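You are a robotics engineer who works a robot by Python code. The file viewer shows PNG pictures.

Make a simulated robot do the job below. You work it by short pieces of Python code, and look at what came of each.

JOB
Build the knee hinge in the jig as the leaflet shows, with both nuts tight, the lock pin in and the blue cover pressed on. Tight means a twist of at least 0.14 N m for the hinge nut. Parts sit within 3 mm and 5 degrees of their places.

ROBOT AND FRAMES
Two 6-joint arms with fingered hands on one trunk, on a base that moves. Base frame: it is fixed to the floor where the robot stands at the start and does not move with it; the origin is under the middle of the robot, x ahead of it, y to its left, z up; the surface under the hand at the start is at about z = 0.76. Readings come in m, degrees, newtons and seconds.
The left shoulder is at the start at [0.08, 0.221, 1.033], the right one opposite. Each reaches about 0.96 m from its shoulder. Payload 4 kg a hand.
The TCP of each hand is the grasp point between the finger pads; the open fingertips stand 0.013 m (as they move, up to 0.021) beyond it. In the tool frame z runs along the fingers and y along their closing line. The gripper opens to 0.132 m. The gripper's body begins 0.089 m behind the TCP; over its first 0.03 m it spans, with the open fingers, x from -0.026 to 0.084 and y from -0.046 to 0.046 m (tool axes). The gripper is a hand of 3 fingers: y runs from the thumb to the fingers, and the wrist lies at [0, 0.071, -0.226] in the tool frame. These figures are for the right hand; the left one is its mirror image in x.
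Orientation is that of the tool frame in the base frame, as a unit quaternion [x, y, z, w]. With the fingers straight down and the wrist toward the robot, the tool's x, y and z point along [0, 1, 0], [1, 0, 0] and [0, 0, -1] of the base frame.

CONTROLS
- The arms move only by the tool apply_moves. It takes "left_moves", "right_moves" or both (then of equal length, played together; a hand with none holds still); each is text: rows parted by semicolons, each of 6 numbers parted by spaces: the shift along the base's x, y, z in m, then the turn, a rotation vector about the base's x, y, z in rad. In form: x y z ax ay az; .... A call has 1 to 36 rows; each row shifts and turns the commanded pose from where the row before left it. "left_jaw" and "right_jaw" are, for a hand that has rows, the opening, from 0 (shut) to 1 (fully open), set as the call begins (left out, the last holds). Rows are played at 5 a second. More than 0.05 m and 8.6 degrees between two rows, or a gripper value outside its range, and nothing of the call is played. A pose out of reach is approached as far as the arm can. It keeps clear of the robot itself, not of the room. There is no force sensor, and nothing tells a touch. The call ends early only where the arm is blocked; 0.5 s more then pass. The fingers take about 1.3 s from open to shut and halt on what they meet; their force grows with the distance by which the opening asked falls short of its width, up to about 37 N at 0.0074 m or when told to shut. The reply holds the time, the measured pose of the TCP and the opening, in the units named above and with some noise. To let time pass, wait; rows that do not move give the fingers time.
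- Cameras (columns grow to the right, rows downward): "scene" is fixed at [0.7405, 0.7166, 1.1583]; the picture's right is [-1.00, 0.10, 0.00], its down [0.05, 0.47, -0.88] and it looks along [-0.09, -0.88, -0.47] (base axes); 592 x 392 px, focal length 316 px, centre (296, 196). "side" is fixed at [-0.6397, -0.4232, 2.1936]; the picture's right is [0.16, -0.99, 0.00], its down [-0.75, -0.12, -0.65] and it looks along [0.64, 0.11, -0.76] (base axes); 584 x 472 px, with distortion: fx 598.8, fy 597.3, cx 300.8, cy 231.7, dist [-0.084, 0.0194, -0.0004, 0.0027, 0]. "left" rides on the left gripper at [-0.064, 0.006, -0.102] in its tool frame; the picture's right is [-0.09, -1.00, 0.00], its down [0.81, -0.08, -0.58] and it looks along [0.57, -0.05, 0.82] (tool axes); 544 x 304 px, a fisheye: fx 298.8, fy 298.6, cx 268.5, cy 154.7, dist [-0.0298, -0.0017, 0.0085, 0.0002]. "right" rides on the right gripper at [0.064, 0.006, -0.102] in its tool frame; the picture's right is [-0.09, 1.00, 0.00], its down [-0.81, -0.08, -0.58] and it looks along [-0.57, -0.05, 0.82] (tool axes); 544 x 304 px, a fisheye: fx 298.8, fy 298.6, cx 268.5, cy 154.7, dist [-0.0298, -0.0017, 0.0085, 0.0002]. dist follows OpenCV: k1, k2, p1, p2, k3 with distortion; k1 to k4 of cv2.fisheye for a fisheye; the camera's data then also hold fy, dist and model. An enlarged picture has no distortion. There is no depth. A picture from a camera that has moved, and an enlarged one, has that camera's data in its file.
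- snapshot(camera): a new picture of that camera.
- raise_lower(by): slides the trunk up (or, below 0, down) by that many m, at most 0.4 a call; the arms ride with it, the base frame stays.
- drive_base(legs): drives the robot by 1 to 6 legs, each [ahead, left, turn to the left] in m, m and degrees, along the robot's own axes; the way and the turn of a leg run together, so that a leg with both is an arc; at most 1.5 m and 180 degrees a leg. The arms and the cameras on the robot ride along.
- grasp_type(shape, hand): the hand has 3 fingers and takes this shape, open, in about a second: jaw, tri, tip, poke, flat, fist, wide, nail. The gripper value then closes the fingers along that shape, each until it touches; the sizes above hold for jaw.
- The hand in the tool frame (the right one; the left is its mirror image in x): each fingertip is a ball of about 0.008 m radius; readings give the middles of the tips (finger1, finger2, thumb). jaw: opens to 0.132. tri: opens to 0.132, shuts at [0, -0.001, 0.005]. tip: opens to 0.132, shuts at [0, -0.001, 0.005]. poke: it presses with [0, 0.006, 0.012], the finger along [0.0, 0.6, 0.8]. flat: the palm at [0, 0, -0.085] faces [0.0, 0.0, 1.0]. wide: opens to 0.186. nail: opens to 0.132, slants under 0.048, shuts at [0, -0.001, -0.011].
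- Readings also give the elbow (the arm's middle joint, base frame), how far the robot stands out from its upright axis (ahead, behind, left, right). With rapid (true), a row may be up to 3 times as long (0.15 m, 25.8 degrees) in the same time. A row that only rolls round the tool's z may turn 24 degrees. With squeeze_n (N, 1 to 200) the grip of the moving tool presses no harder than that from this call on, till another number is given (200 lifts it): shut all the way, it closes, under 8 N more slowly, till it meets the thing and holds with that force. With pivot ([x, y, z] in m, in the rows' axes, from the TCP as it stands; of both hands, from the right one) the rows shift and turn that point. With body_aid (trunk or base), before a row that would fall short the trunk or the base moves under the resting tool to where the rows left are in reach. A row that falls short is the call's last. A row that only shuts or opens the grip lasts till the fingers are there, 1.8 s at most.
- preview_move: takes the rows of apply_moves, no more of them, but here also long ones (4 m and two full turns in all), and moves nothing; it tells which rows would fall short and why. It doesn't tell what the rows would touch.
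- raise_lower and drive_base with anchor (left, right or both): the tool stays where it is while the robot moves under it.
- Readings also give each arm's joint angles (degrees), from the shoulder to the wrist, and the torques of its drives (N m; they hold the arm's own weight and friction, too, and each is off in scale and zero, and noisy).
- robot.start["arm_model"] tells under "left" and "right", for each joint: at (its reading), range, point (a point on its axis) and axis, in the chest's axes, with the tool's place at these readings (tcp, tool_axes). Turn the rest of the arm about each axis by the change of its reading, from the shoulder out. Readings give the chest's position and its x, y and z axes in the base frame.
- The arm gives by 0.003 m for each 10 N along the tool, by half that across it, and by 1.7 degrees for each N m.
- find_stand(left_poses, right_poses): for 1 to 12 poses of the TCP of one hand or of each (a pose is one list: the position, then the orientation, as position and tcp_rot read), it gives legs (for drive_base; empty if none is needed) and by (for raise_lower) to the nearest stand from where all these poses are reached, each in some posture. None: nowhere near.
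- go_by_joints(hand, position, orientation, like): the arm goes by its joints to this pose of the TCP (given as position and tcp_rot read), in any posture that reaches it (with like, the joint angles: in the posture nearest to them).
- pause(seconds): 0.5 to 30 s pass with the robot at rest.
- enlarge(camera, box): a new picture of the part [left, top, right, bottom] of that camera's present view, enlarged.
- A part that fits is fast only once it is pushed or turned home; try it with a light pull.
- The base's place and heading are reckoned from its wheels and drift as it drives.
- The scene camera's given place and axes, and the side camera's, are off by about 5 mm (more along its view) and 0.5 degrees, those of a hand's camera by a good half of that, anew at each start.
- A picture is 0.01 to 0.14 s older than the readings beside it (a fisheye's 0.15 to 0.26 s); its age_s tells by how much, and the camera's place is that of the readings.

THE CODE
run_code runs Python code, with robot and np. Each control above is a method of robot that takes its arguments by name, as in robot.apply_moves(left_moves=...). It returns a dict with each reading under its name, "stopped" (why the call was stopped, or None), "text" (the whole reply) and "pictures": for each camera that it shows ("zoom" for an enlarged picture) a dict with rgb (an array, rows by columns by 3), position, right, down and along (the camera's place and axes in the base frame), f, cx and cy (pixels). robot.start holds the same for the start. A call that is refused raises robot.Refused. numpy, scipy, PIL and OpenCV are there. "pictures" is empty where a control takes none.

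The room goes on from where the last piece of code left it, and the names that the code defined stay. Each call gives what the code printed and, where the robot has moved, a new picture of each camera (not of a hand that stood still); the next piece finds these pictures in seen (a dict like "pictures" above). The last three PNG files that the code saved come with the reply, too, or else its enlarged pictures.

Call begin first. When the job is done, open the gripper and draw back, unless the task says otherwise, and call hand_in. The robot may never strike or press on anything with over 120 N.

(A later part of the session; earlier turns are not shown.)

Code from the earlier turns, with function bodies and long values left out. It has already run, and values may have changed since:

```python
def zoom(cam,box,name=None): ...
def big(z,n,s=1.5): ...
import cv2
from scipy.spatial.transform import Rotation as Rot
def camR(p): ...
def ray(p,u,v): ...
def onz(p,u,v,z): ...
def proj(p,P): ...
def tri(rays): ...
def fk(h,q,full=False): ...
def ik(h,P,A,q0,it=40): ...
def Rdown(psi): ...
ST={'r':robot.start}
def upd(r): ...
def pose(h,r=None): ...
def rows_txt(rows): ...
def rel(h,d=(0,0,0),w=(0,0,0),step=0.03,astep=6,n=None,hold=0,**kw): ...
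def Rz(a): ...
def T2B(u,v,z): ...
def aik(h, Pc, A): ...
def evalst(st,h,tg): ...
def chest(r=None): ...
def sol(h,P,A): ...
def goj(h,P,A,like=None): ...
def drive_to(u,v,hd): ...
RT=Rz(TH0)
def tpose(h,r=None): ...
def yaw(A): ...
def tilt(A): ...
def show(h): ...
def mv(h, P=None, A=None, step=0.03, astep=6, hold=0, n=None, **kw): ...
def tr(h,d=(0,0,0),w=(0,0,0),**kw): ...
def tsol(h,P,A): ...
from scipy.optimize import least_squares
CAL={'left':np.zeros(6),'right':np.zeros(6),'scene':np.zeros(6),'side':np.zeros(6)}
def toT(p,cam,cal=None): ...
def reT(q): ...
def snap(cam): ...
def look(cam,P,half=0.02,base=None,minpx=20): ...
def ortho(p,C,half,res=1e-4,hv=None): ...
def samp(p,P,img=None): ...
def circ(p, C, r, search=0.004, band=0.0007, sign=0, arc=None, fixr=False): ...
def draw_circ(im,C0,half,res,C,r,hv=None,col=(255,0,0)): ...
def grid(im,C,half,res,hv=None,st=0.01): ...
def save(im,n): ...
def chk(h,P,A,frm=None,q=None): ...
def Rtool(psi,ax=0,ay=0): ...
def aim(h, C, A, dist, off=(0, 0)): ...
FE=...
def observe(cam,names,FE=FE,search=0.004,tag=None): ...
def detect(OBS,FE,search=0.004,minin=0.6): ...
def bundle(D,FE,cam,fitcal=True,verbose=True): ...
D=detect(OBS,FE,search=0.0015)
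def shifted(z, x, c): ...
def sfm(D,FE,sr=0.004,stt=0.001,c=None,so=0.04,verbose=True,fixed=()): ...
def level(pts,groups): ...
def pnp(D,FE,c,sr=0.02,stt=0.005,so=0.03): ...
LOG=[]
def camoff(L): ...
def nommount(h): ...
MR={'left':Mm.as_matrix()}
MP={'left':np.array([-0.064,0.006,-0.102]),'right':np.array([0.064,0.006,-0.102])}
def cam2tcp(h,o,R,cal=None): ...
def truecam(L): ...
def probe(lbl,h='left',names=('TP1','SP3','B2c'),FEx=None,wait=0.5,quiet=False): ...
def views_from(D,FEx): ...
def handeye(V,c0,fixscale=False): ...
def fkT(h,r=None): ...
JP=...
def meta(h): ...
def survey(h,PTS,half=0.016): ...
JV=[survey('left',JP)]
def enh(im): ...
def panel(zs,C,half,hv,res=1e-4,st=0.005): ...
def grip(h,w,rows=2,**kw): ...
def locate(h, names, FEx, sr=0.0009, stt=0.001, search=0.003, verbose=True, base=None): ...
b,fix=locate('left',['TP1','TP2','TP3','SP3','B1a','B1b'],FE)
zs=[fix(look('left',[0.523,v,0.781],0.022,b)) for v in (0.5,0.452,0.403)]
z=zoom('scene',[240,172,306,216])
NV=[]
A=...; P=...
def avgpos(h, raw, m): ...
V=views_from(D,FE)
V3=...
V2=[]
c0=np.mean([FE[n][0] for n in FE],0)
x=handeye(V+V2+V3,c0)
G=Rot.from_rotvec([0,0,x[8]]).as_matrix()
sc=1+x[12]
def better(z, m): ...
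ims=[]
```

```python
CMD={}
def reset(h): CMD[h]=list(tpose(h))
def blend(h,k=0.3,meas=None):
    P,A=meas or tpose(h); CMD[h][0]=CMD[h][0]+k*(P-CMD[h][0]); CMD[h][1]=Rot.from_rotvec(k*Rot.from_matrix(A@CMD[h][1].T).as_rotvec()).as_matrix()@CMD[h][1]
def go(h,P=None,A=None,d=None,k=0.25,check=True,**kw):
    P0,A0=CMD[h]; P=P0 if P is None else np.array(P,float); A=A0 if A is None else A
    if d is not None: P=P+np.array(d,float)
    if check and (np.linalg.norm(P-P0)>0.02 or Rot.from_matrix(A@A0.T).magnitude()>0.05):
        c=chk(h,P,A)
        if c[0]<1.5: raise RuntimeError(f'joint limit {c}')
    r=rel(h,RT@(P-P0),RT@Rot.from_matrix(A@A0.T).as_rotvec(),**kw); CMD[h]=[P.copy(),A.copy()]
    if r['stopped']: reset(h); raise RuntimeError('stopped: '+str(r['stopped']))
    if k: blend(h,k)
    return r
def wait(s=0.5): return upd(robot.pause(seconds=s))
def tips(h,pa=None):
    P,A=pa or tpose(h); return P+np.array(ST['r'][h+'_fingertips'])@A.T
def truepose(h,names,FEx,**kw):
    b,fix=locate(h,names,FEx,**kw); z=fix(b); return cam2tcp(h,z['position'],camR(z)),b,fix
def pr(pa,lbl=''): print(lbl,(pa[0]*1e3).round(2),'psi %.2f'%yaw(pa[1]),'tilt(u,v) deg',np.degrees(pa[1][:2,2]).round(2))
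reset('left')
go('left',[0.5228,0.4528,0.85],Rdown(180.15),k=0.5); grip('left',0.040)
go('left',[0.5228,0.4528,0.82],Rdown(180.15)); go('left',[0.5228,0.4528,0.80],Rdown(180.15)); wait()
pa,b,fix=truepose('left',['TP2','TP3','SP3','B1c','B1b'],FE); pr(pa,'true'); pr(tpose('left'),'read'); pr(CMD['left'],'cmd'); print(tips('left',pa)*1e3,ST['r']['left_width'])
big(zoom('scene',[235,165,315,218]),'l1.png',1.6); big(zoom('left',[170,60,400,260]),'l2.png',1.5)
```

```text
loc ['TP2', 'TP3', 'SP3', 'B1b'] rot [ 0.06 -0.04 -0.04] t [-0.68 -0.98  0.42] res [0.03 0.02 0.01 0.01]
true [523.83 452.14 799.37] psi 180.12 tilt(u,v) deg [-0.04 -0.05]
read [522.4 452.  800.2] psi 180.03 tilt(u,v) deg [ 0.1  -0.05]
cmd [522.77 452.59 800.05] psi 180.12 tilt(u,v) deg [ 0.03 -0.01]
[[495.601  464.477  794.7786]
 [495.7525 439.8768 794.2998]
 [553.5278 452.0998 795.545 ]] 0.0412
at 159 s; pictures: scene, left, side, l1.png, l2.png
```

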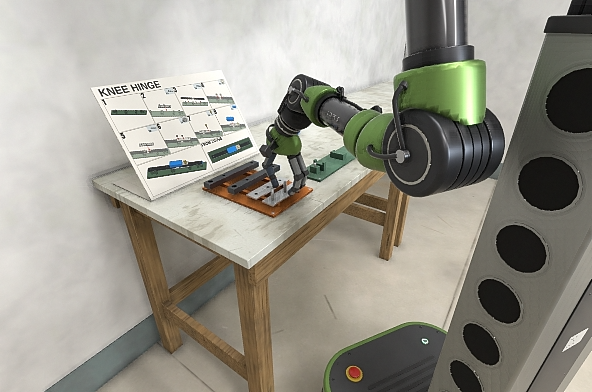

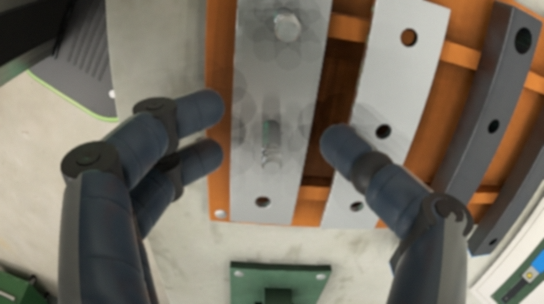

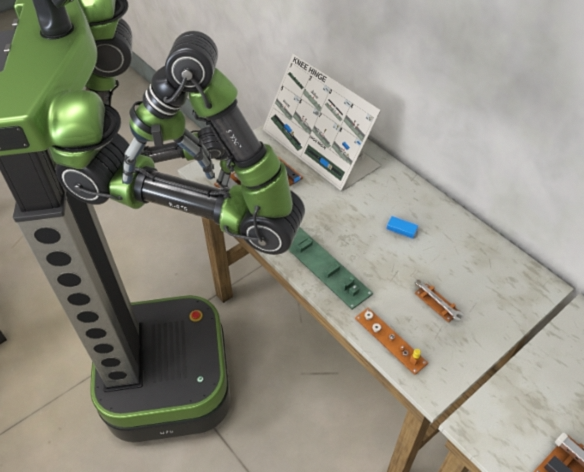

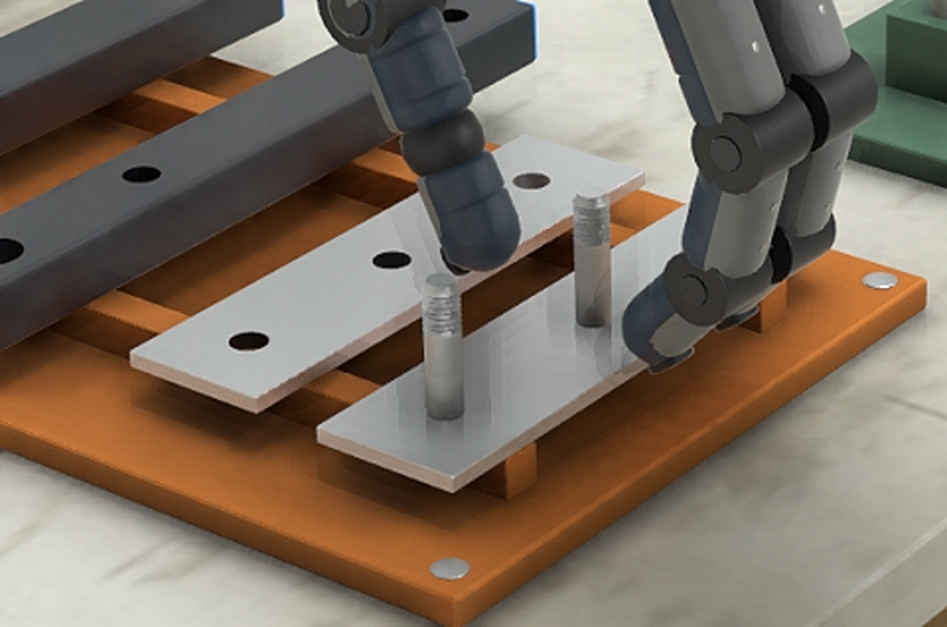

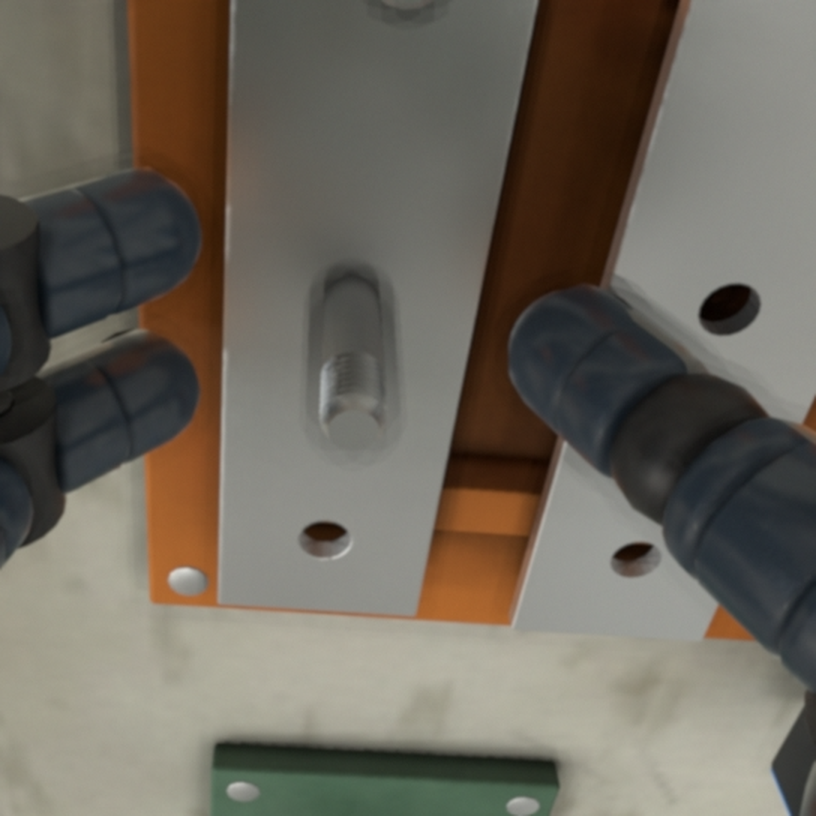

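```python
def overlay(z,pts=(),spheres=(),lines=(),s=2,col=(255,0,0)):
    im=cv2.resize(z['rgb'],None,fx=s,fy=s,interpolation=cv2.INTER_CUBIC)
    f=lambda P:((proj(z,P)+0.5)*s-0.5)
    for P in pts:
        p=f(P)[0]; cv2.drawMarker(im,(int(p[0]),int(p[1])),col,cv2.MARKER_CROSS,10,1)
    for C,r in spheres:
        d=C-z['position']; L=np.linalg.norm(d); d/=L; a=np.cross(d,[0.3,0.5,0.8]); a/=np.linalg.norm(a); b=np.cross(d,a); th=np.linspace(0,2*np.pi,60)
        lines=list(lines)+[C-d*r*r/L+r*np.sqrt(1-r*r/L/L)*(np.outer(np.cos(th),a)+np.outer(np.sin(th),b))]
    for Ln in lines:
        c=col
        if isinstance(Ln,tuple): Ln,c=Ln
        cv2.polylines(im,[(f(Ln)*16).astype(np.int32)],False,c,1,cv2.LINE_AA,4)
    return im
def ring(C,r,A=np.eye(3)):
    th=np.linspace(0,2*np.pi,49); return np.array(C)+r*(np.outer(np.cos(th),A[:,0])+np.outer(np.sin(th),A[:,1]))
go('left',d=[-0.0025,0.0003,-0.007],k=0); wait()
pa,b,fix=truepose('left',['TP2','TP3','SP3','B1b'],FE); pr(pa,'true'); pr(tpose('left'),'read'); pr(CMD['left'],'cmd'); T=tips('left',pa); print(T*1e3,ST['r']['left_width'])
z=fix(toT(zoom('left',[170,70,400,220]),'left')); save(overlay(z,T,[(t,0.008) for t in T]),'l2.png')
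big(zoom('scene',[255,175,305,208]),'l1.png',1.6)
```

```text
loc ['TP2', 'TP3', 'SP3', 'B1b'] rot [ 0.03 -0.03  0.02] t [-1.41 -0.14  0.23] res [0.03 0.02 0.   0.02]
true [521.4  453.17 792.22] psi 180.10 tilt(u,v) deg [-0.12 -0.  ]
read [520.11 452.65 791.3 ] psi 180.03 tilt(u,v) deg [ 0.1  -0.05]
cmd [520.27 452.89 793.05] psi 180.12 tilt(u,v) deg [ 0.03 -0.01]
[[493.1695 465.5257 787.6785]
 [493.3103 440.9259 787.1802]
 [551.0922 453.1243 788.3628]] 0.0412
at 160 s; pictures: scene, left, side, l2.png, l1.png
```

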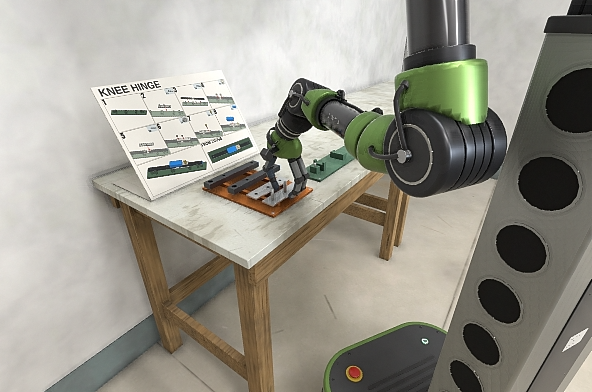

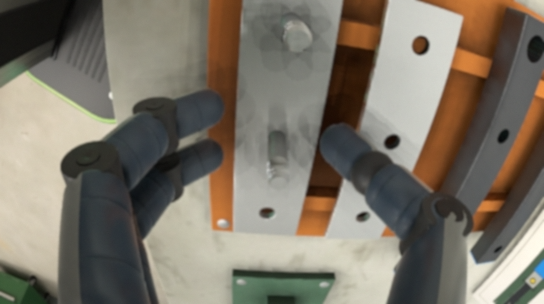

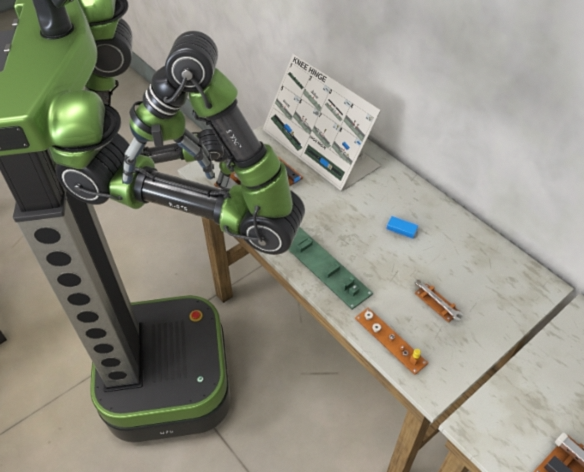

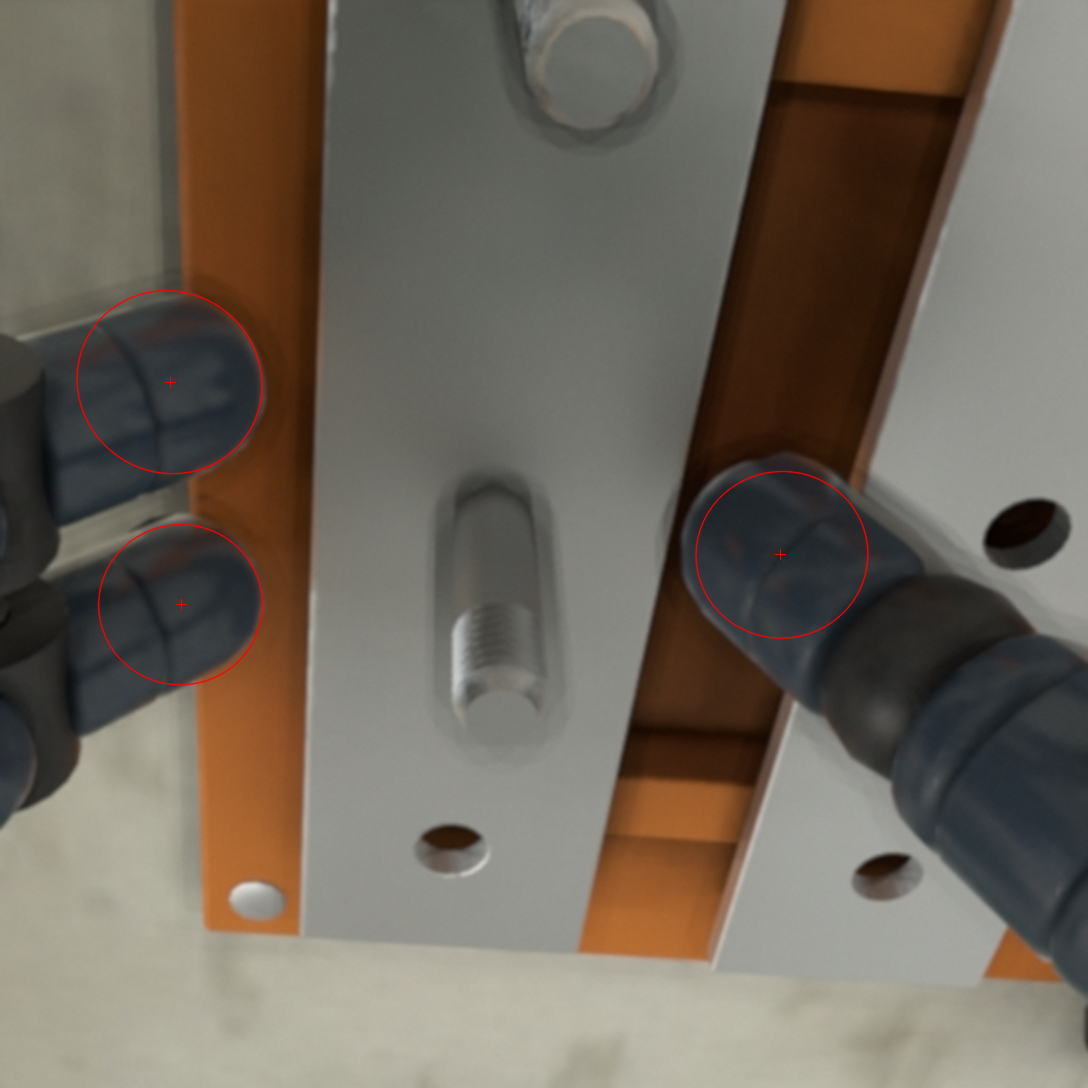

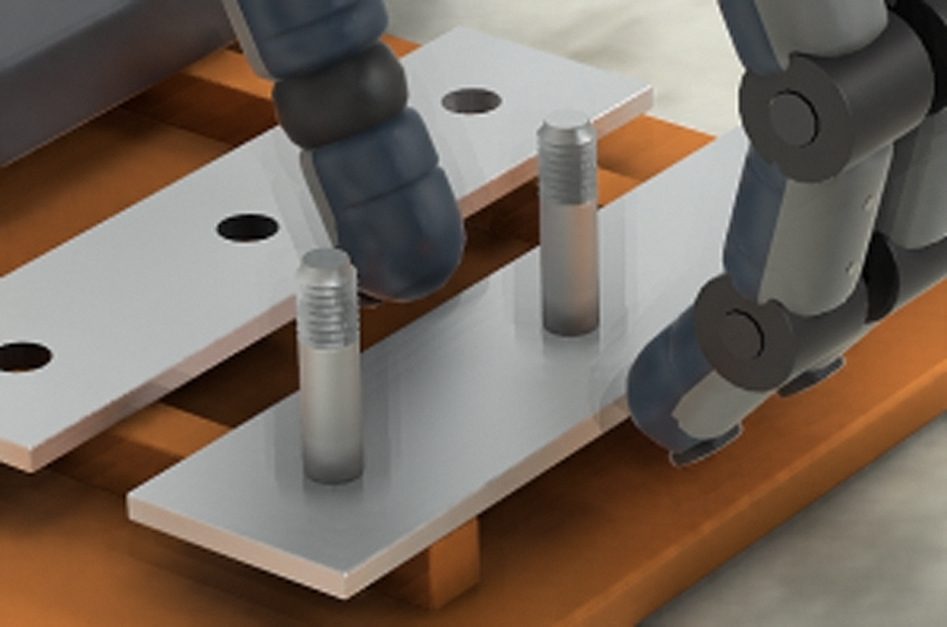

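```python
CMD['left'][0]=np.array([0.5210,0.4529,0.7925])
go('left',[0.5205,0.4528,0.7885],k=0,step=0.0015); go('left',[0.520,0.4528,0.7848],k=0,step=0.0012); wait()
pa,b,fix=truepose('left',['B1c','B1b','B2b','B2c','B1a'],FE); pr(pa,'true'); pr(tpose('left'),'read'); pr(CMD['left'],'cmd'); T=tips('left',pa); print(T*1e3,ST['r']['left_width'],ST['r']['left_fingertips'])
for n in ('TP1','TP2','TP3','SP3'):
    z=look('left',FE[n][0],0.012,b); c=circ(fix(z),FE[n][0],FE[n][1],search=0.005,sign=1) if z else None
    if c: print(n,((c[0]-FE[n][0])*1e3).round(2),round(c[3],2))
z=fix(toT(zoom('left',[170,70,400,220]),'left')); save(overlay(z,T,[(t,0.008) for t in T]),'l2.png')
big(zoom('scene',[255,175,305,208]),'l1.png',1.6)
```

```text
loc ['B1b', 'B2c'] rot [ 0.02  0.02 -0.05] t [-0.69 -0.25 -0.6 ] res [0.01 0.01]
true [519.79 452.42 785.97] psi 180.20 tilt(u,v) deg [-0.1   0.01]
read [520.08 452.23 786.3 ] psi 180.03 tilt(u,v) deg [ 0.1  -0.05]
cmd [520.  452.8 784.8] psi 180.12 tilt(u,v) deg [ 0.03 -0.01]
[[491.5399 464.7199 781.4254]
 [491.7228 440.1205 780.9209]
 [548.3854 452.1133 782.6201]] 0.0411 [[-0.0124, 0.0282, 0.0046], [0.0122, 0.0281, 0.0051], [0.0004, -0.0286, 0.0033]]
TP1 [-0.2   0.05  0.  ] 1.0
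TP2 [-0.15 -0.09  0.  ] 1.0
TP3 [-0.11 -0.24  0.  ] 1.0
SP3 [-0.78 -0.34  0.  ] 0.87
at 162 s; pictures: scene, left, side, l2.png, l1.png
```

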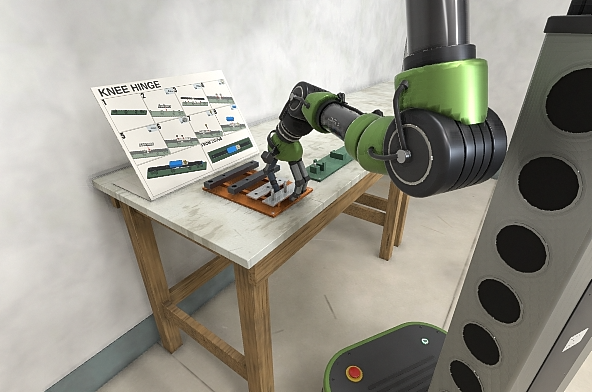

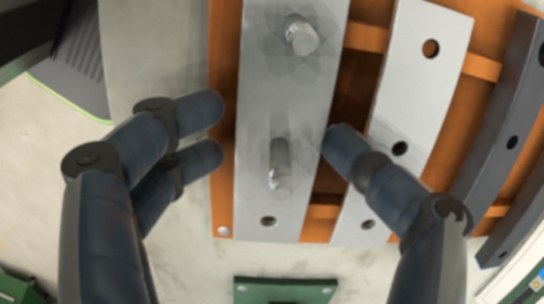

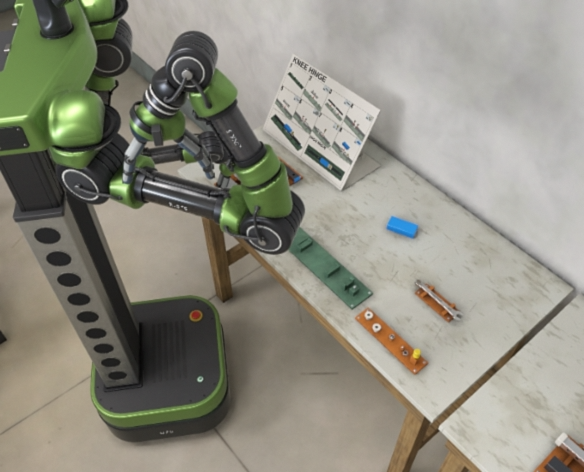

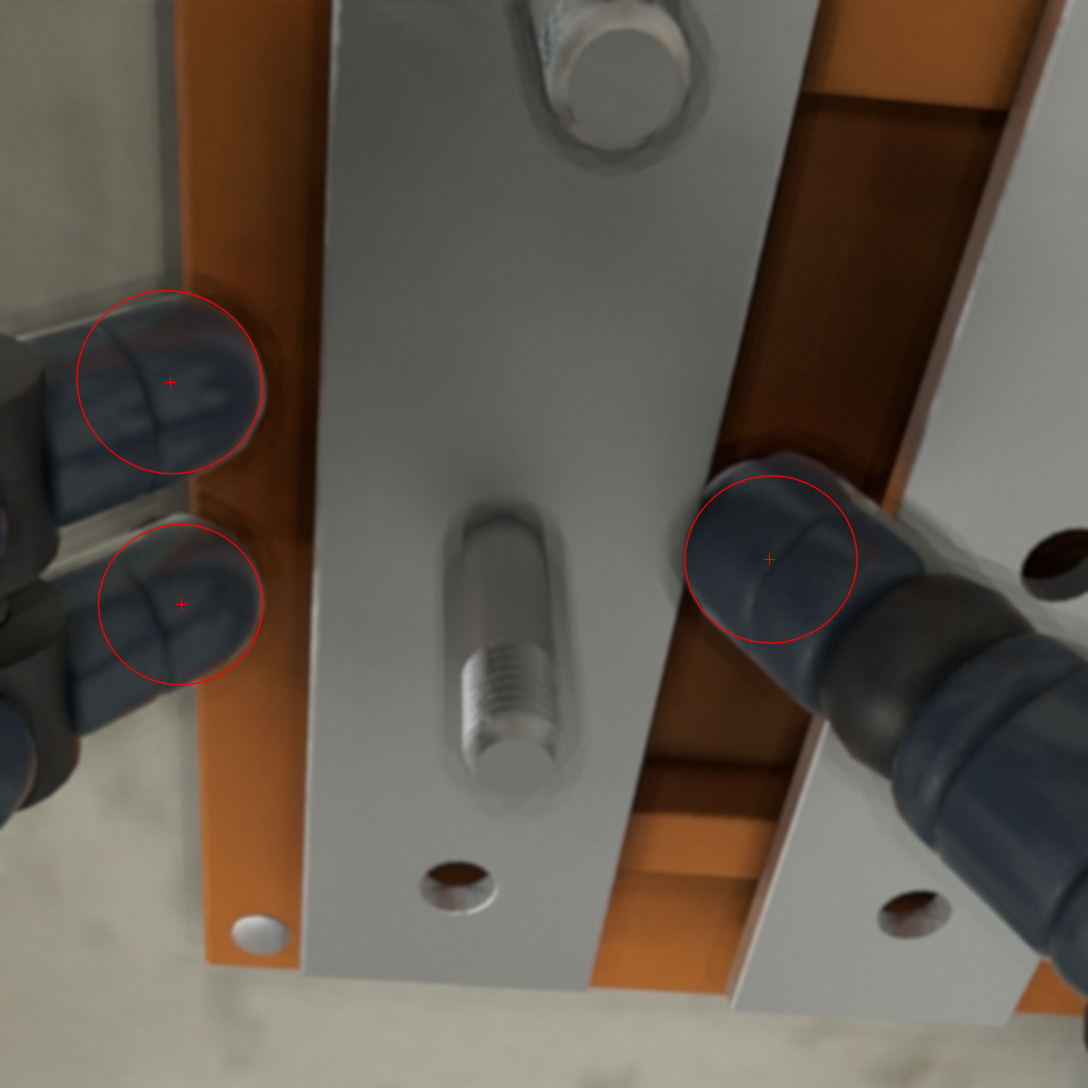

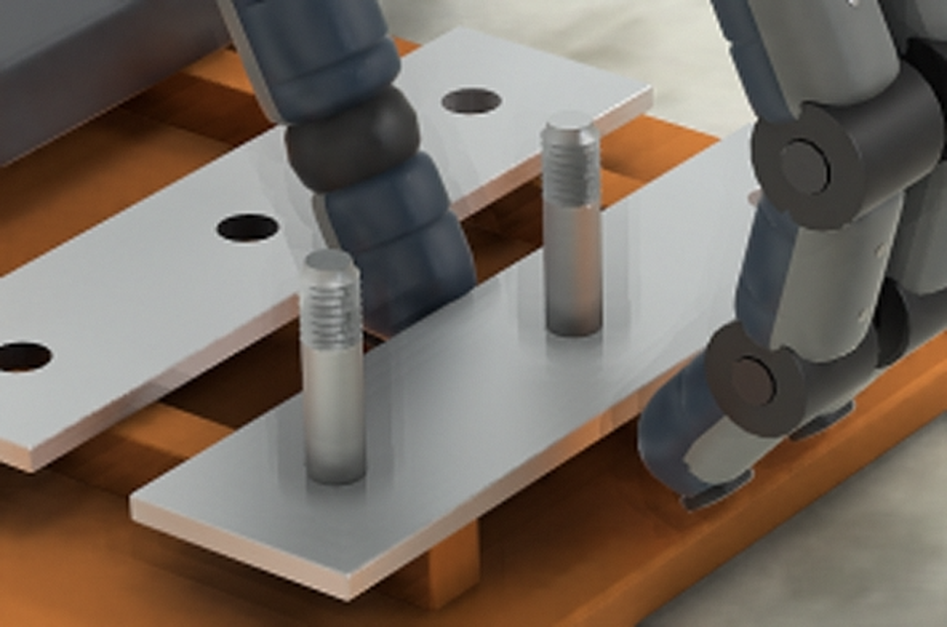

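```python
go('left',d=[0.0005,0,-0.0018],k=0,step=0.001); wait()
pa,b,fix=truepose('left',['B1c','B1b','B2b','B2c','TP1','TP2','TP3'],FE); pr(pa,'true'); print(tips('left',pa)*1e3)
r=grip('left',0.0,rows=4,squeeze_n=20); wait()
pa,b,fix=truepose('left',['B1c','B1b','B2b','B2c','TP1','TP2','TP3'],FE); pr(pa,'true'); print(tips('left',pa)*1e3,ST['r']['left_width'],ST['r']['left_fingertips'])
i1=zoom('scene',[255,175,305,208]); j1=zoom('left',[170,70,400,220])
go('left',d=[-0.001,0,0.006],k=0,step=0.003); go('left',d=[0,0,0.014],k=0,step=0.007); wait(); print(ST['r']['left_width'],ST['r']['left_fingertips'])
i2=zoom('scene',[255,170,305,203]); j2=zoom('left',[170,70,400,220])
big(np.hstack([i1['rgb'],i2['rgb']]),'l1.png',1.4); big(np.hstack([j1['rgb'],j2['rgb']]),'l2.png',1.5)
```

```text
loc ['B1b', 'B2c', 'TP1', 'TP2', 'TP3'] rot [ 0.11 -0.09  0.16] t [-2.11 -0.86 -0.11] res [0.31 0.02 0.13 0.02 0.03]
true [519.02 452.75 783.25] psi 180.37 tilt(u,v) deg [0.05 0.13]
[[490.7492 464.9801 778.6505]
 [491.0068 440.3825 778.0931]
 [547.6287 452.5403 779.9687]]
loc ['B1b', 'B2c', 'TP1', 'TP2', 'TP3'] rot [ 0.12 -0.1   0.17] t [-2.04 -0.86 -0.08] res [0.32 0.02 0.13 0.03 0.03]
true [519.08 452.75 783.08] psi 180.37 tilt(u,v) deg [0.04 0.14]
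[[495.8999 465.1104 778.3925]
 [496.1603 440.5123 778.0346]
 [542.2736 453.8093 779.5973]] 0.034 [[-0.0125, 0.0231, 0.0047], [0.0121, 0.023, 0.005], [-0.0009, -0.0232, 0.0035]]
0.034 [[-0.0125, 0.0231, 0.0047], [0.0121, 0.023, 0.005], [-0.0009, -0.0232, 0.0035]]
at 169 s; pictures: scene, left, side, l1.png, l2.png
```

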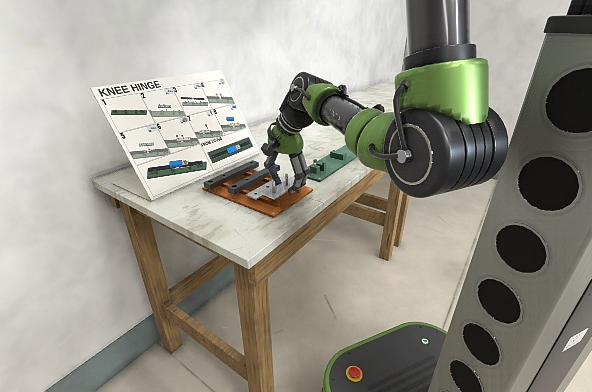

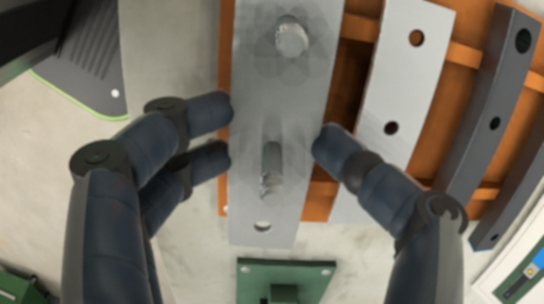

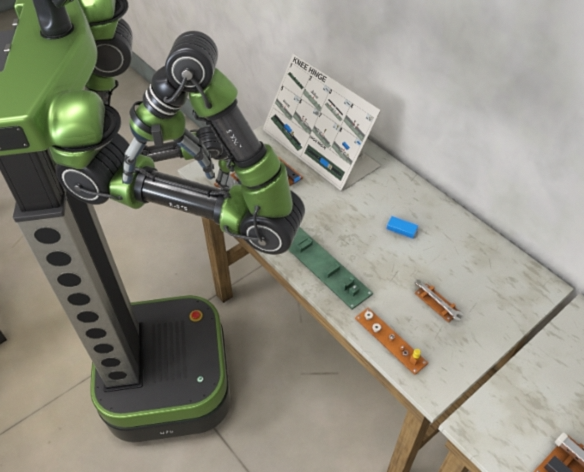

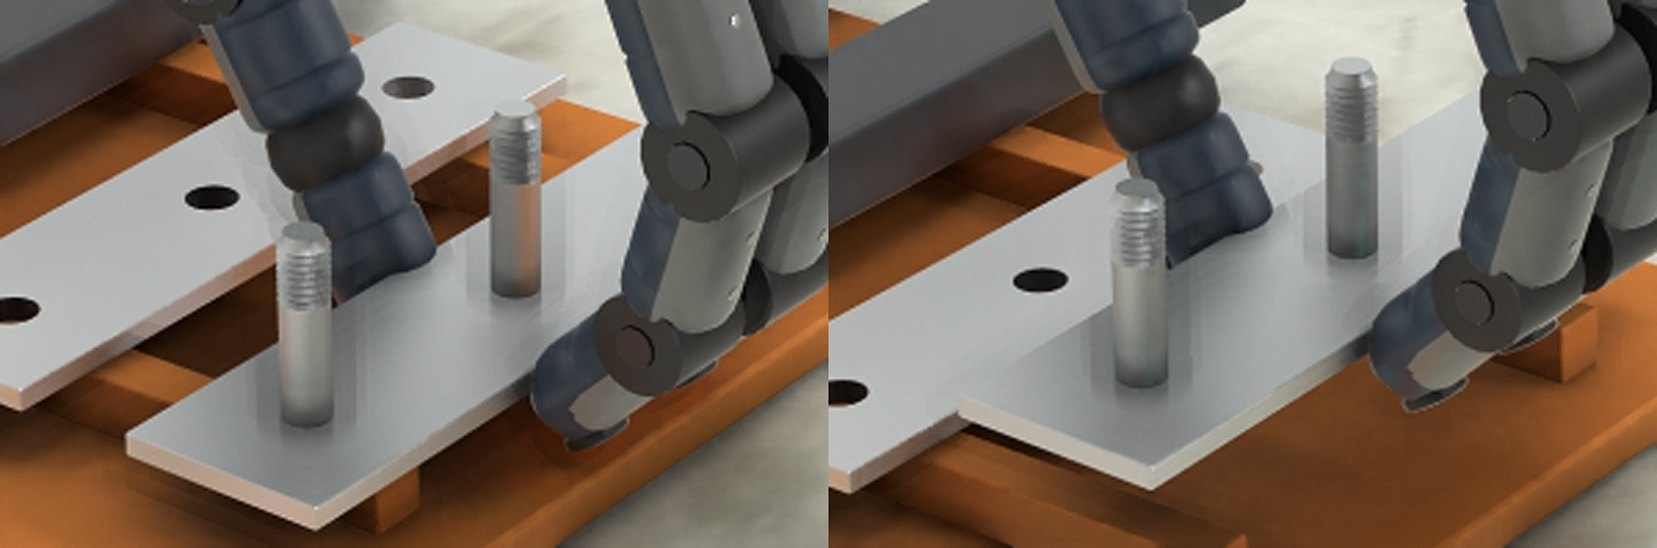

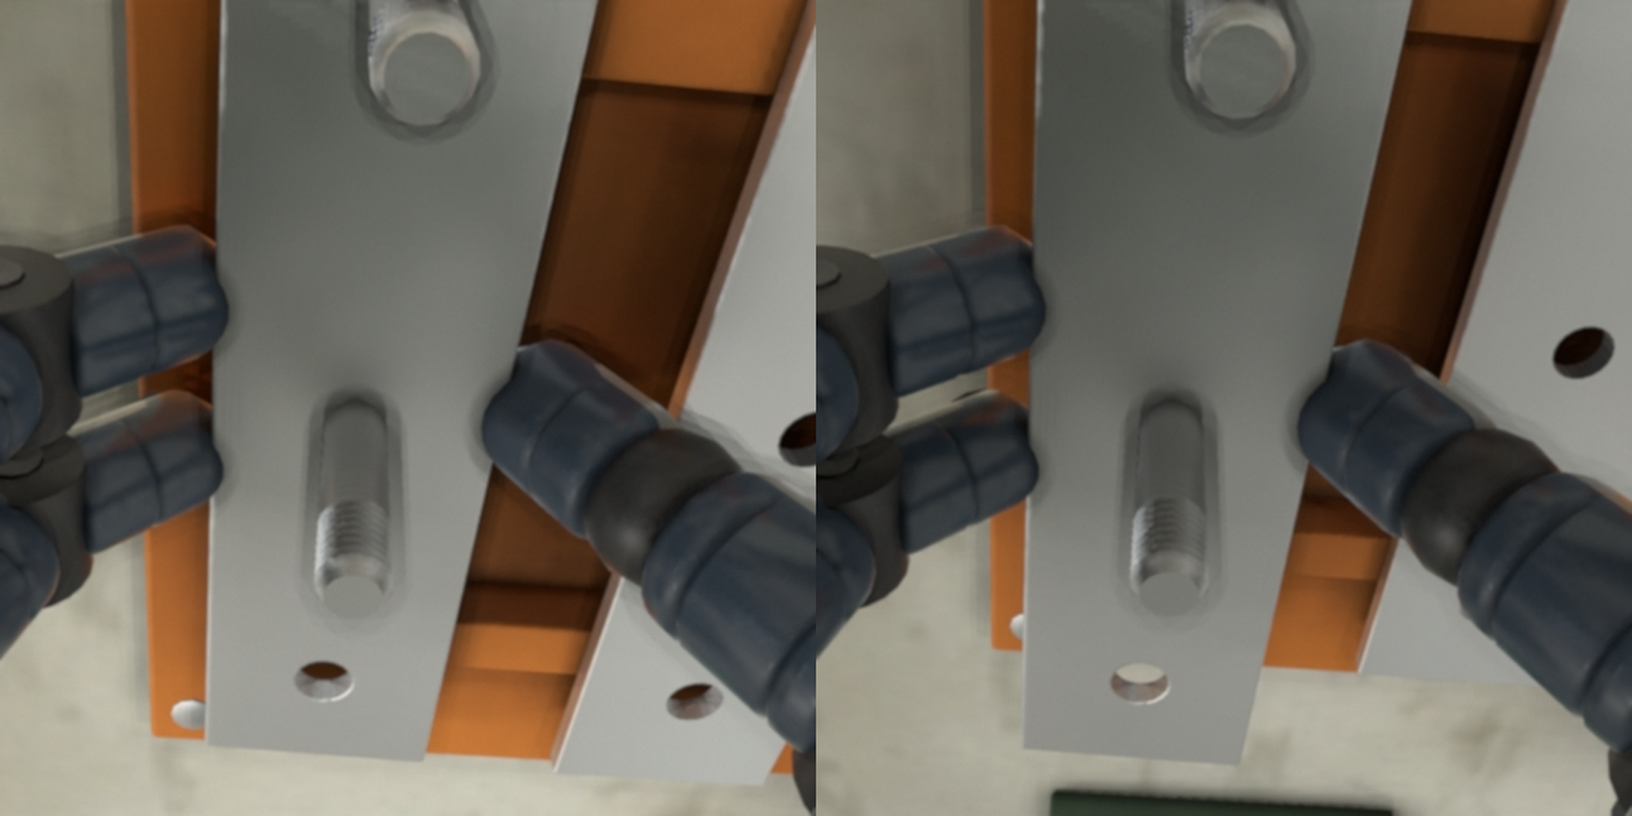

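```python
def seg(a,b,ds=0.001):
    a,b=np.array(a,float),np.array(b,float); n=max(2,int(np.linalg.norm(b-a)/ds)); t=np.linspace(0,1,n)[:,None]
    return a+(b-a)*t,np.tile((b-a)/np.linalg.norm(b-a),(n,1))
def arc(C,r,a0=0,a1=360,st=8):
    th=np.radians(np.arange(a0,a1,st)); return np.array(C,float)+r*np.c_[np.cos(th),np.sin(th),0*th],np.c_[-np.sin(th),np.cos(th),0*th]
def edge_search(z,P,Tn,rng,minw=6,sig=1.0):
    if '_b' not in z: z['_b']=cv2.GaussianBlur(z['rgb'].astype(np.float32),(0,0),sig)
    img=z['_b']; H,W=img.shape[:2]; p=proj(z,P); t=proj(z,P+Tn*1e-4)-p; t/=np.linalg.norm(t,axis=1)[:,None]+1e-12; nrm=np.c_[-t[:,1],t[:,0]]
    dep=(P-z['position'])@z['along']; mmpx=dep/z['f']
    ok=(dep>0.01)&(p[:,0]>4)&(p[:,0]<W-5)&(p[:,1]>4)&(p[:,1]<H-5)
    if not ok.any(): return None
    L=max(3.0,rng/np.median(mmpx[ok])); s=np.arange(-L-1.5,L+1.51,0.5)
    Q=p[ok][:,None]+nrm[ok][:,None]*s[None,:,None]
    v=sum(cv2.remap(img,(Q[...,0]+k*t[ok][:,None,0]).astype(np.float32),(Q[...,1]+k*t[ok][:,None,1]).astype(np.float32),cv2.INTER_LINEAR,borderMode=cv2.BORDER_REPLICATE) for k in (-2,0,2))/3
    g=np.linalg.norm(v[:,6:]-v[:,:-6],axis=-1); sc=s[3:-3]; k=(g*np.exp(-0.5*(sc/(L*1.0))**2)).argmax(1); i=np.arange(len(k))
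    kk=np.clip(k,1,len(sc)-2); a,b_,c=g[i,kk-1],g[i,kk],g[i,kk+1]; den=a-2*b_+c; off=np.where(den<-1e-6,0.5*(a-c)/np.minimum(den,-1e-6),0).clip(-1,1)
    good=(k==kk)&(b_>minw); idx=np.where(ok)[0][good]
    return idx,p[idx]+nrm[idx]*(sc[kk]+0.5*off)[good][:,None],nrm[idx],mmpx[idx]
def fit_model(zs,model,x0,sig,rngs=(0.002,0.001,0.0005,0.0003),verbose=True,so=0.06,minw=6):
    # model(x,z) -> list of (points,tangents) in the table frame
    x0=np.array(x0,float); sig=np.array(sig,float); x=x0.copy()
    cat=lambda x,z:[np.vstack(a) for a in zip(*model(x,z))]
    for rng in rngs:
        M=[]
        for z in zs:
            m=edge_search(z,*cat(x,z),rng,minw)
            if m is not None and len(m[0]): M.append((z,m))
        def res(y):
            xx=x0+y*sig
            return np.r_[np.concatenate([((proj(z,cat(xx,z)[0][i])-q)*n).sum(1)*s*1e3/so/3 for z,(i,q,n,s) in M]),y]
        nd=sum(len(m[0]) for z,m in M); fs=max(rng*1e3*0.2,0.06)/so/3
        def res2(y):
            r=res(y); e=r[:nd]; r[:nd]=np.sign(e)*fs*np.sqrt(np.log1p((e/fs)**2)); return r
        f=least_squares(res2,(x-x0)/sig); x=x0+f.x*sig
    e=res(f.x)[:nd]*so*3; sd=np.sqrt(np.diag(np.linalg.inv(f.jac.T@f.jac)))*sig
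    if verbose: print('edges',nd,'median err mm %.3f'%np.median(np.abs(e)),'inl %.2f'%(np.abs(e)<0.12).mean())
    return x,sd
def placed(curves,P,A): return [(P+p@A.T,t@A.T) for p,t in curves]
def xpose(x,P0,A0): return P0+x[:3],Rot.from_rotvec(x[3:6]).as_matrix()@A0
def drawm(z,curves,s=2,col=(255,0,0)):
    im=cv2.resize(z['rgb'],None,fx=s,fy=s,interpolation=cv2.INTER_CUBIC)
    for p,t in curves:
        ok=(p-z['position'])@z['along']>0.01
        for q in (proj(z,p[ok])+0.5)*s-0.5 if ok.any() else []:
            if 0<=q[0]<im.shape[1] and 0<=q[1]<im.shape[0]: cv2.circle(im,(int(q[0]*16),int(q[1]*16)),14,col,-1,cv2.LINE_AA,4)
    return im
def sq(ims,n=800): return np.hstack([cv2.resize(i,(int(n*i.shape[1]/i.shape[0]),n),interpolation=cv2.INTER_AREA) for i in ims])
def SPc(h=0.0345,rt=0.003,hw=0.018,studs=True):
    c=[seg((s*hw,-0.066,0),(s*hw,-0.024,0)) for s in(1,-1)]+[seg((s*hw,0.024,0),(s*hw,0.06,0)) for s in (1,-1)]+[seg((-0.016,-0.0677,0),(0.016,-0.0677,0)),arc((0,-0.0497,0),0.0043)]
    if studs: c+=[arc((0,0.0477,h),rt),arc((0,-0.0025,h),rt)]
    return c
b=snap('left'); Pt,At=cam2tcp('left',b['position'],camR(b)); P0=Pt+[0,0,-0.0016]; A0=Rz(0.15)
zs=[look('left',P0+d,hf,b) for d,hf in (((0,-0.05,0),0.022),((0,0.028,0),0.02),((0,0.0477,0.0345),0.006),((0,-0.0025,0.0345),0.008))]
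mod=lambda x,z:placed(SPc(x[6],x[7],x[8]),*xpose(x,P0,A0))
x,sd=fit_model(zs[:2],lambda x,z:placed(SPc(studs=False),*xpose(x,P0,A0)),np.zeros(6),[.002]*3+[.02]*3,rngs=(0.003,0.002,0.001,0.0005,0.0003)); print(x[:3]*1e3,np.degrees(x[3:6]),sd[:3]*1e3,np.degrees(sd[3:6]))
save(sq([drawm(z,placed(SPc(),*xpose(x,P0,A0))) for z in zs[:2]]),'l1.png');save(sq([drawm(z,placed(SPc(),*xpose(x,P0,A0))) for z in zs[2:]]),'l2.png')
```

```text
edges 213 median err mm 0.025 inl 0.95
[ 0.311  -0.3498  0.5053] [-0.278  -1.1057 -0.203 ] [0.0223 0.161  0.1033] [0.0983 0.2296 0.0248]
at 169 s; pictures: l1.png, l2.png
```

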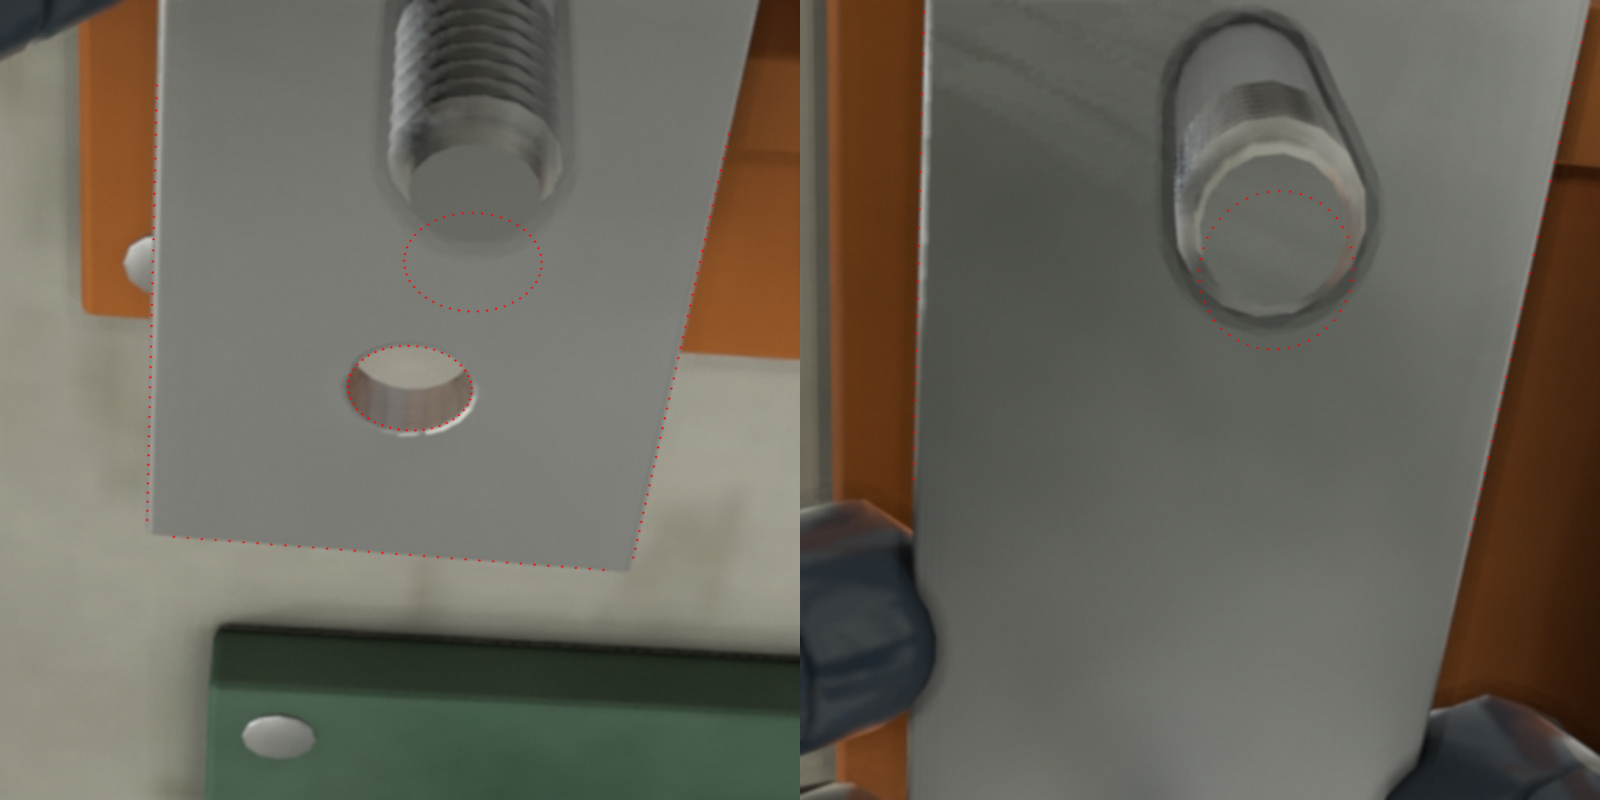

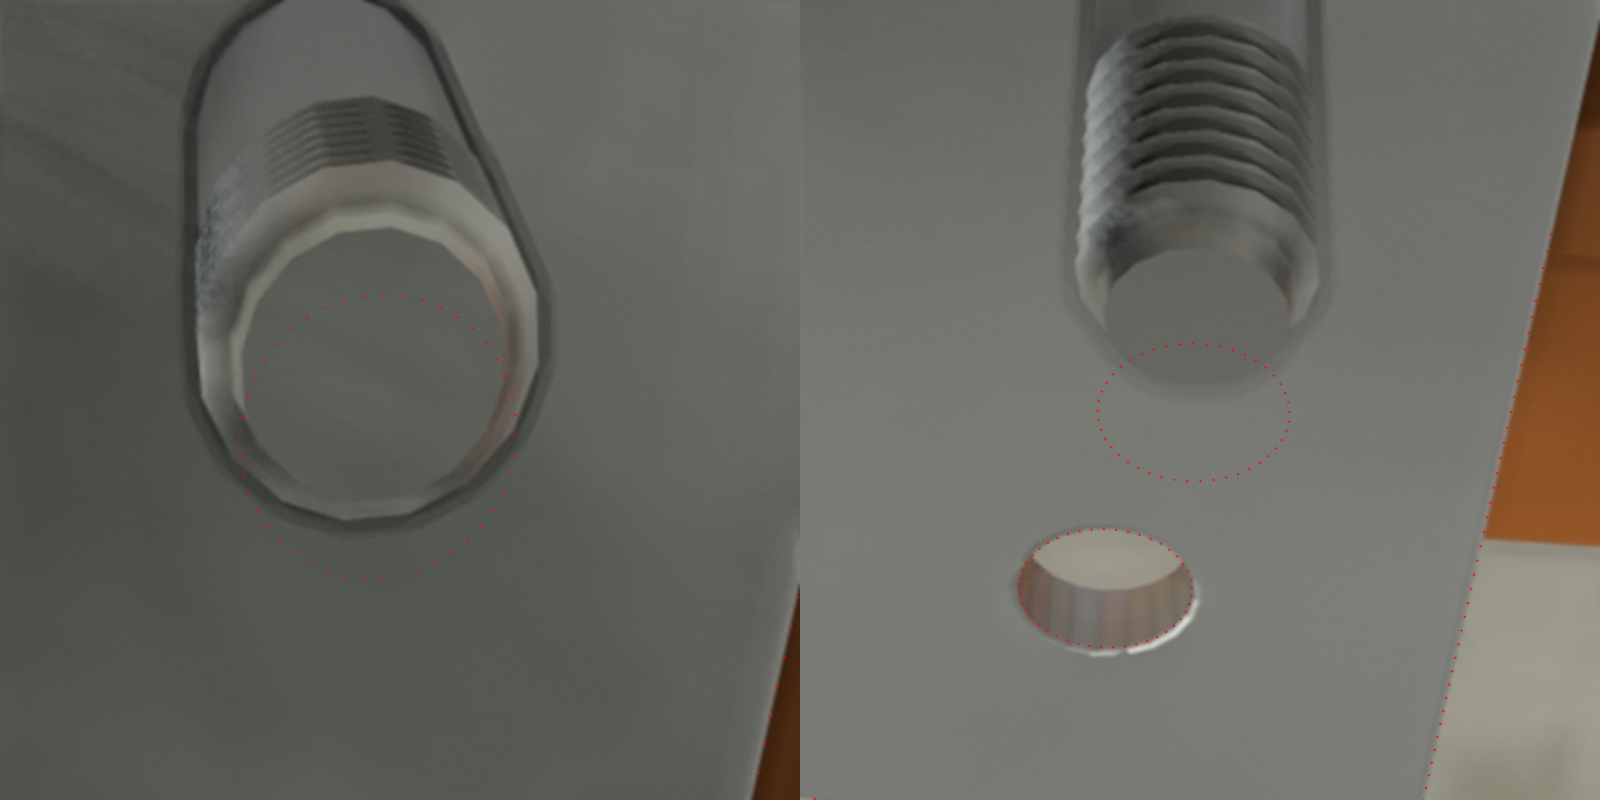

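```python
x0=np.r_[x[:6],0.0312,0.003,0.018]; x0[3:6]=[0,0,x[5]]
x,sd=fit_model(zs,mod,x0,[.002]*3+[.02]*3+[.002,.0003,.0001],rngs=(0.0012,0.0008,0.0005,0.0003)); print(x[:3]*1e3,np.degrees(x[3:6]),x[6:]*1e3,'\n',sd[:3]*1e3,np.degrees(sd[3:6]),sd[6:]*1e3)
save(sq([drawm(z,mod(x,z)) for z in zs[2:]]),'l2.png')
Pp,Ap=xpose(x,P0,A0); INH=(At.T@(Pp-Pt),At.T@Ap); print(INH[0]*1e3,np.degrees(Rot.from_matrix(Rdown(180)@INH[1]).as_rotvec()))
```

```text
edges 454 median err mm 0.037 inl 0.88
[0.2952 0.0798 0.895 ] [-0.2621 -0.8687 -0.2   ] [30.2926  3.1183 17.9402] 
 [0.0209 0.1041 0.1891] [0.1094 0.0717 0.0232] [0.1641 0.0249 0.0333]
[-0.0784 -0.2961  0.7048] [-0.3053 -0.9204 -0.2284]
at 169 s; pictures: l2.png
```

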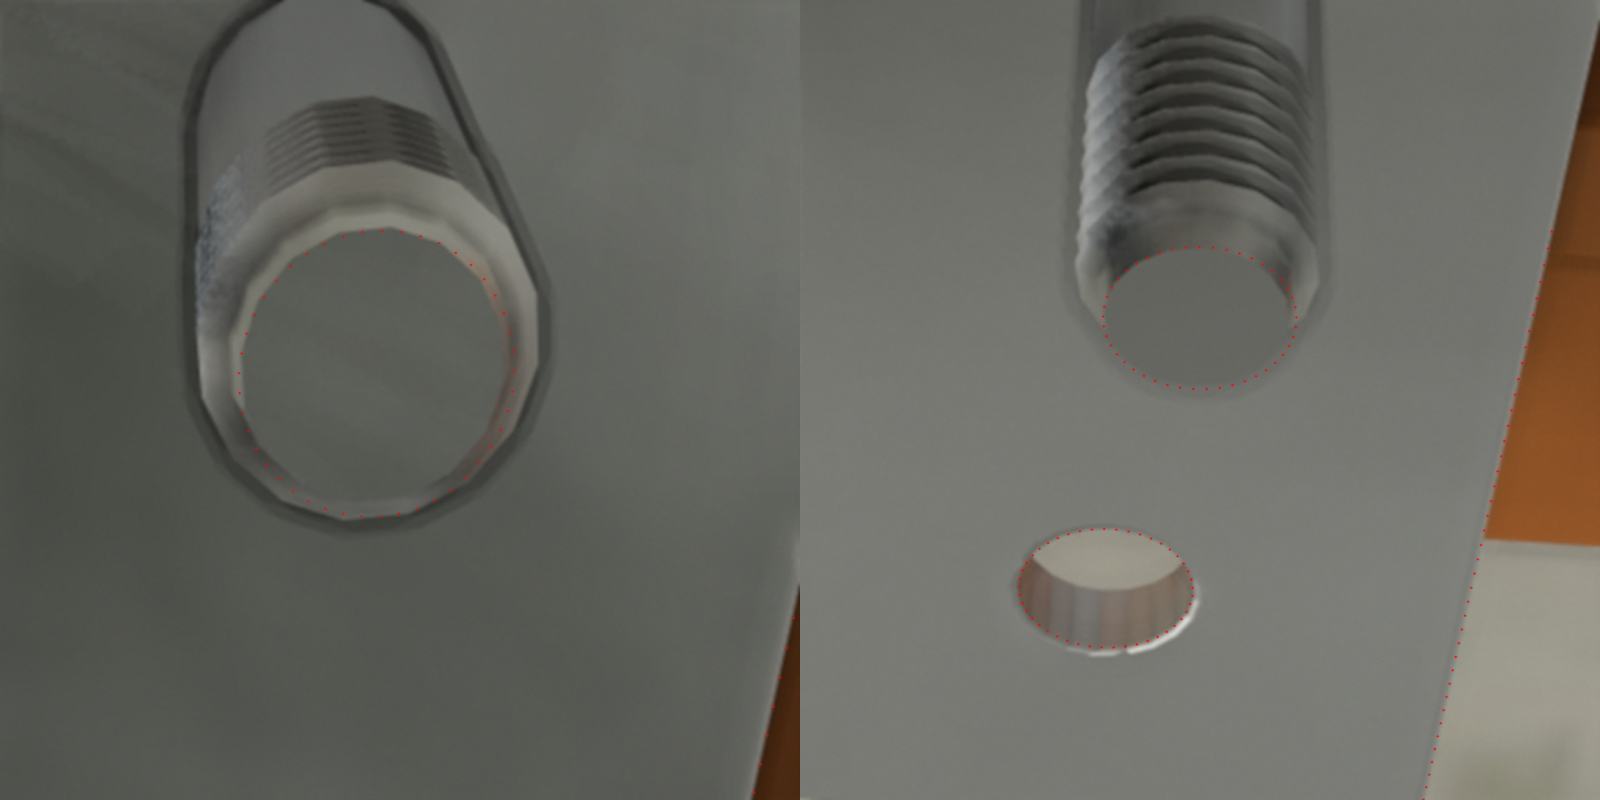

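```python
def hand_for(Po,Ao,inh): 
    At=Ao@inh[1].T; return np.array(Po)-At@inh[0],At
JP0=np.array([0.5475,0.0708,0.7875]); JA=Rz(0.17)
go('left',d=[0,0,0.045],step=0.015)
P,A=hand_for(JP0+[0,0,0.06],JA,INH); go('left',P,A,step=0.025)
P,A=hand_for(JP0+[0,0,0.025],JA,INH); go('left',P,A,step=0.015)
P,A=hand_for(JP0+[0,0,0.0095],JA,INH); go('left',P,A,step=0.008); wait()
show('left')
def PKc():
    return [seg((s*0.0245,-0.073,0),(s*0.0245,-0.058,0),0.0005) for s in (1,-1)]+[seg((-0.023,-0.074,0),(0.023,-0.074,0))]
b=better(snap('left'),meta('left')); Pt,At=cam2tcp('left',b['position'],camR(b)); Pp,Ap=Pt+At@INH[0],At@INH[1]; print('plate',(Pp-JP0)*1e3,np.degrees(Rot.from_matrix(Ap@JA.T).as_rotvec()))
z=better(look('left',JP0+[0,-0.068,0],0.028,b),meta('left'))
im=drawm(z,placed(PKc(),JP0,JA)+placed(SPc(0.0303,0.0031),Pp,Ap)); save(im,'l1.png')
big(toT(zoom('scene',[305,135,375,181]),'scene'),'l2.png',2)
```

```text
left P [0.5465 0.0719 0.798 ] psi 180.54 z-axis [-0.0144  0.0021 -0.9999] w 0.0343 q [-35.8, 24.9, 0.0, 66.4, -36.8, -76.6, -109.1] t 176.4
plate [0.186  1.2904 9.9512] [-0.1208 -0.1186  0.2288]
at 176 s; pictures: scene, left, side, l1.png, l2.png
```

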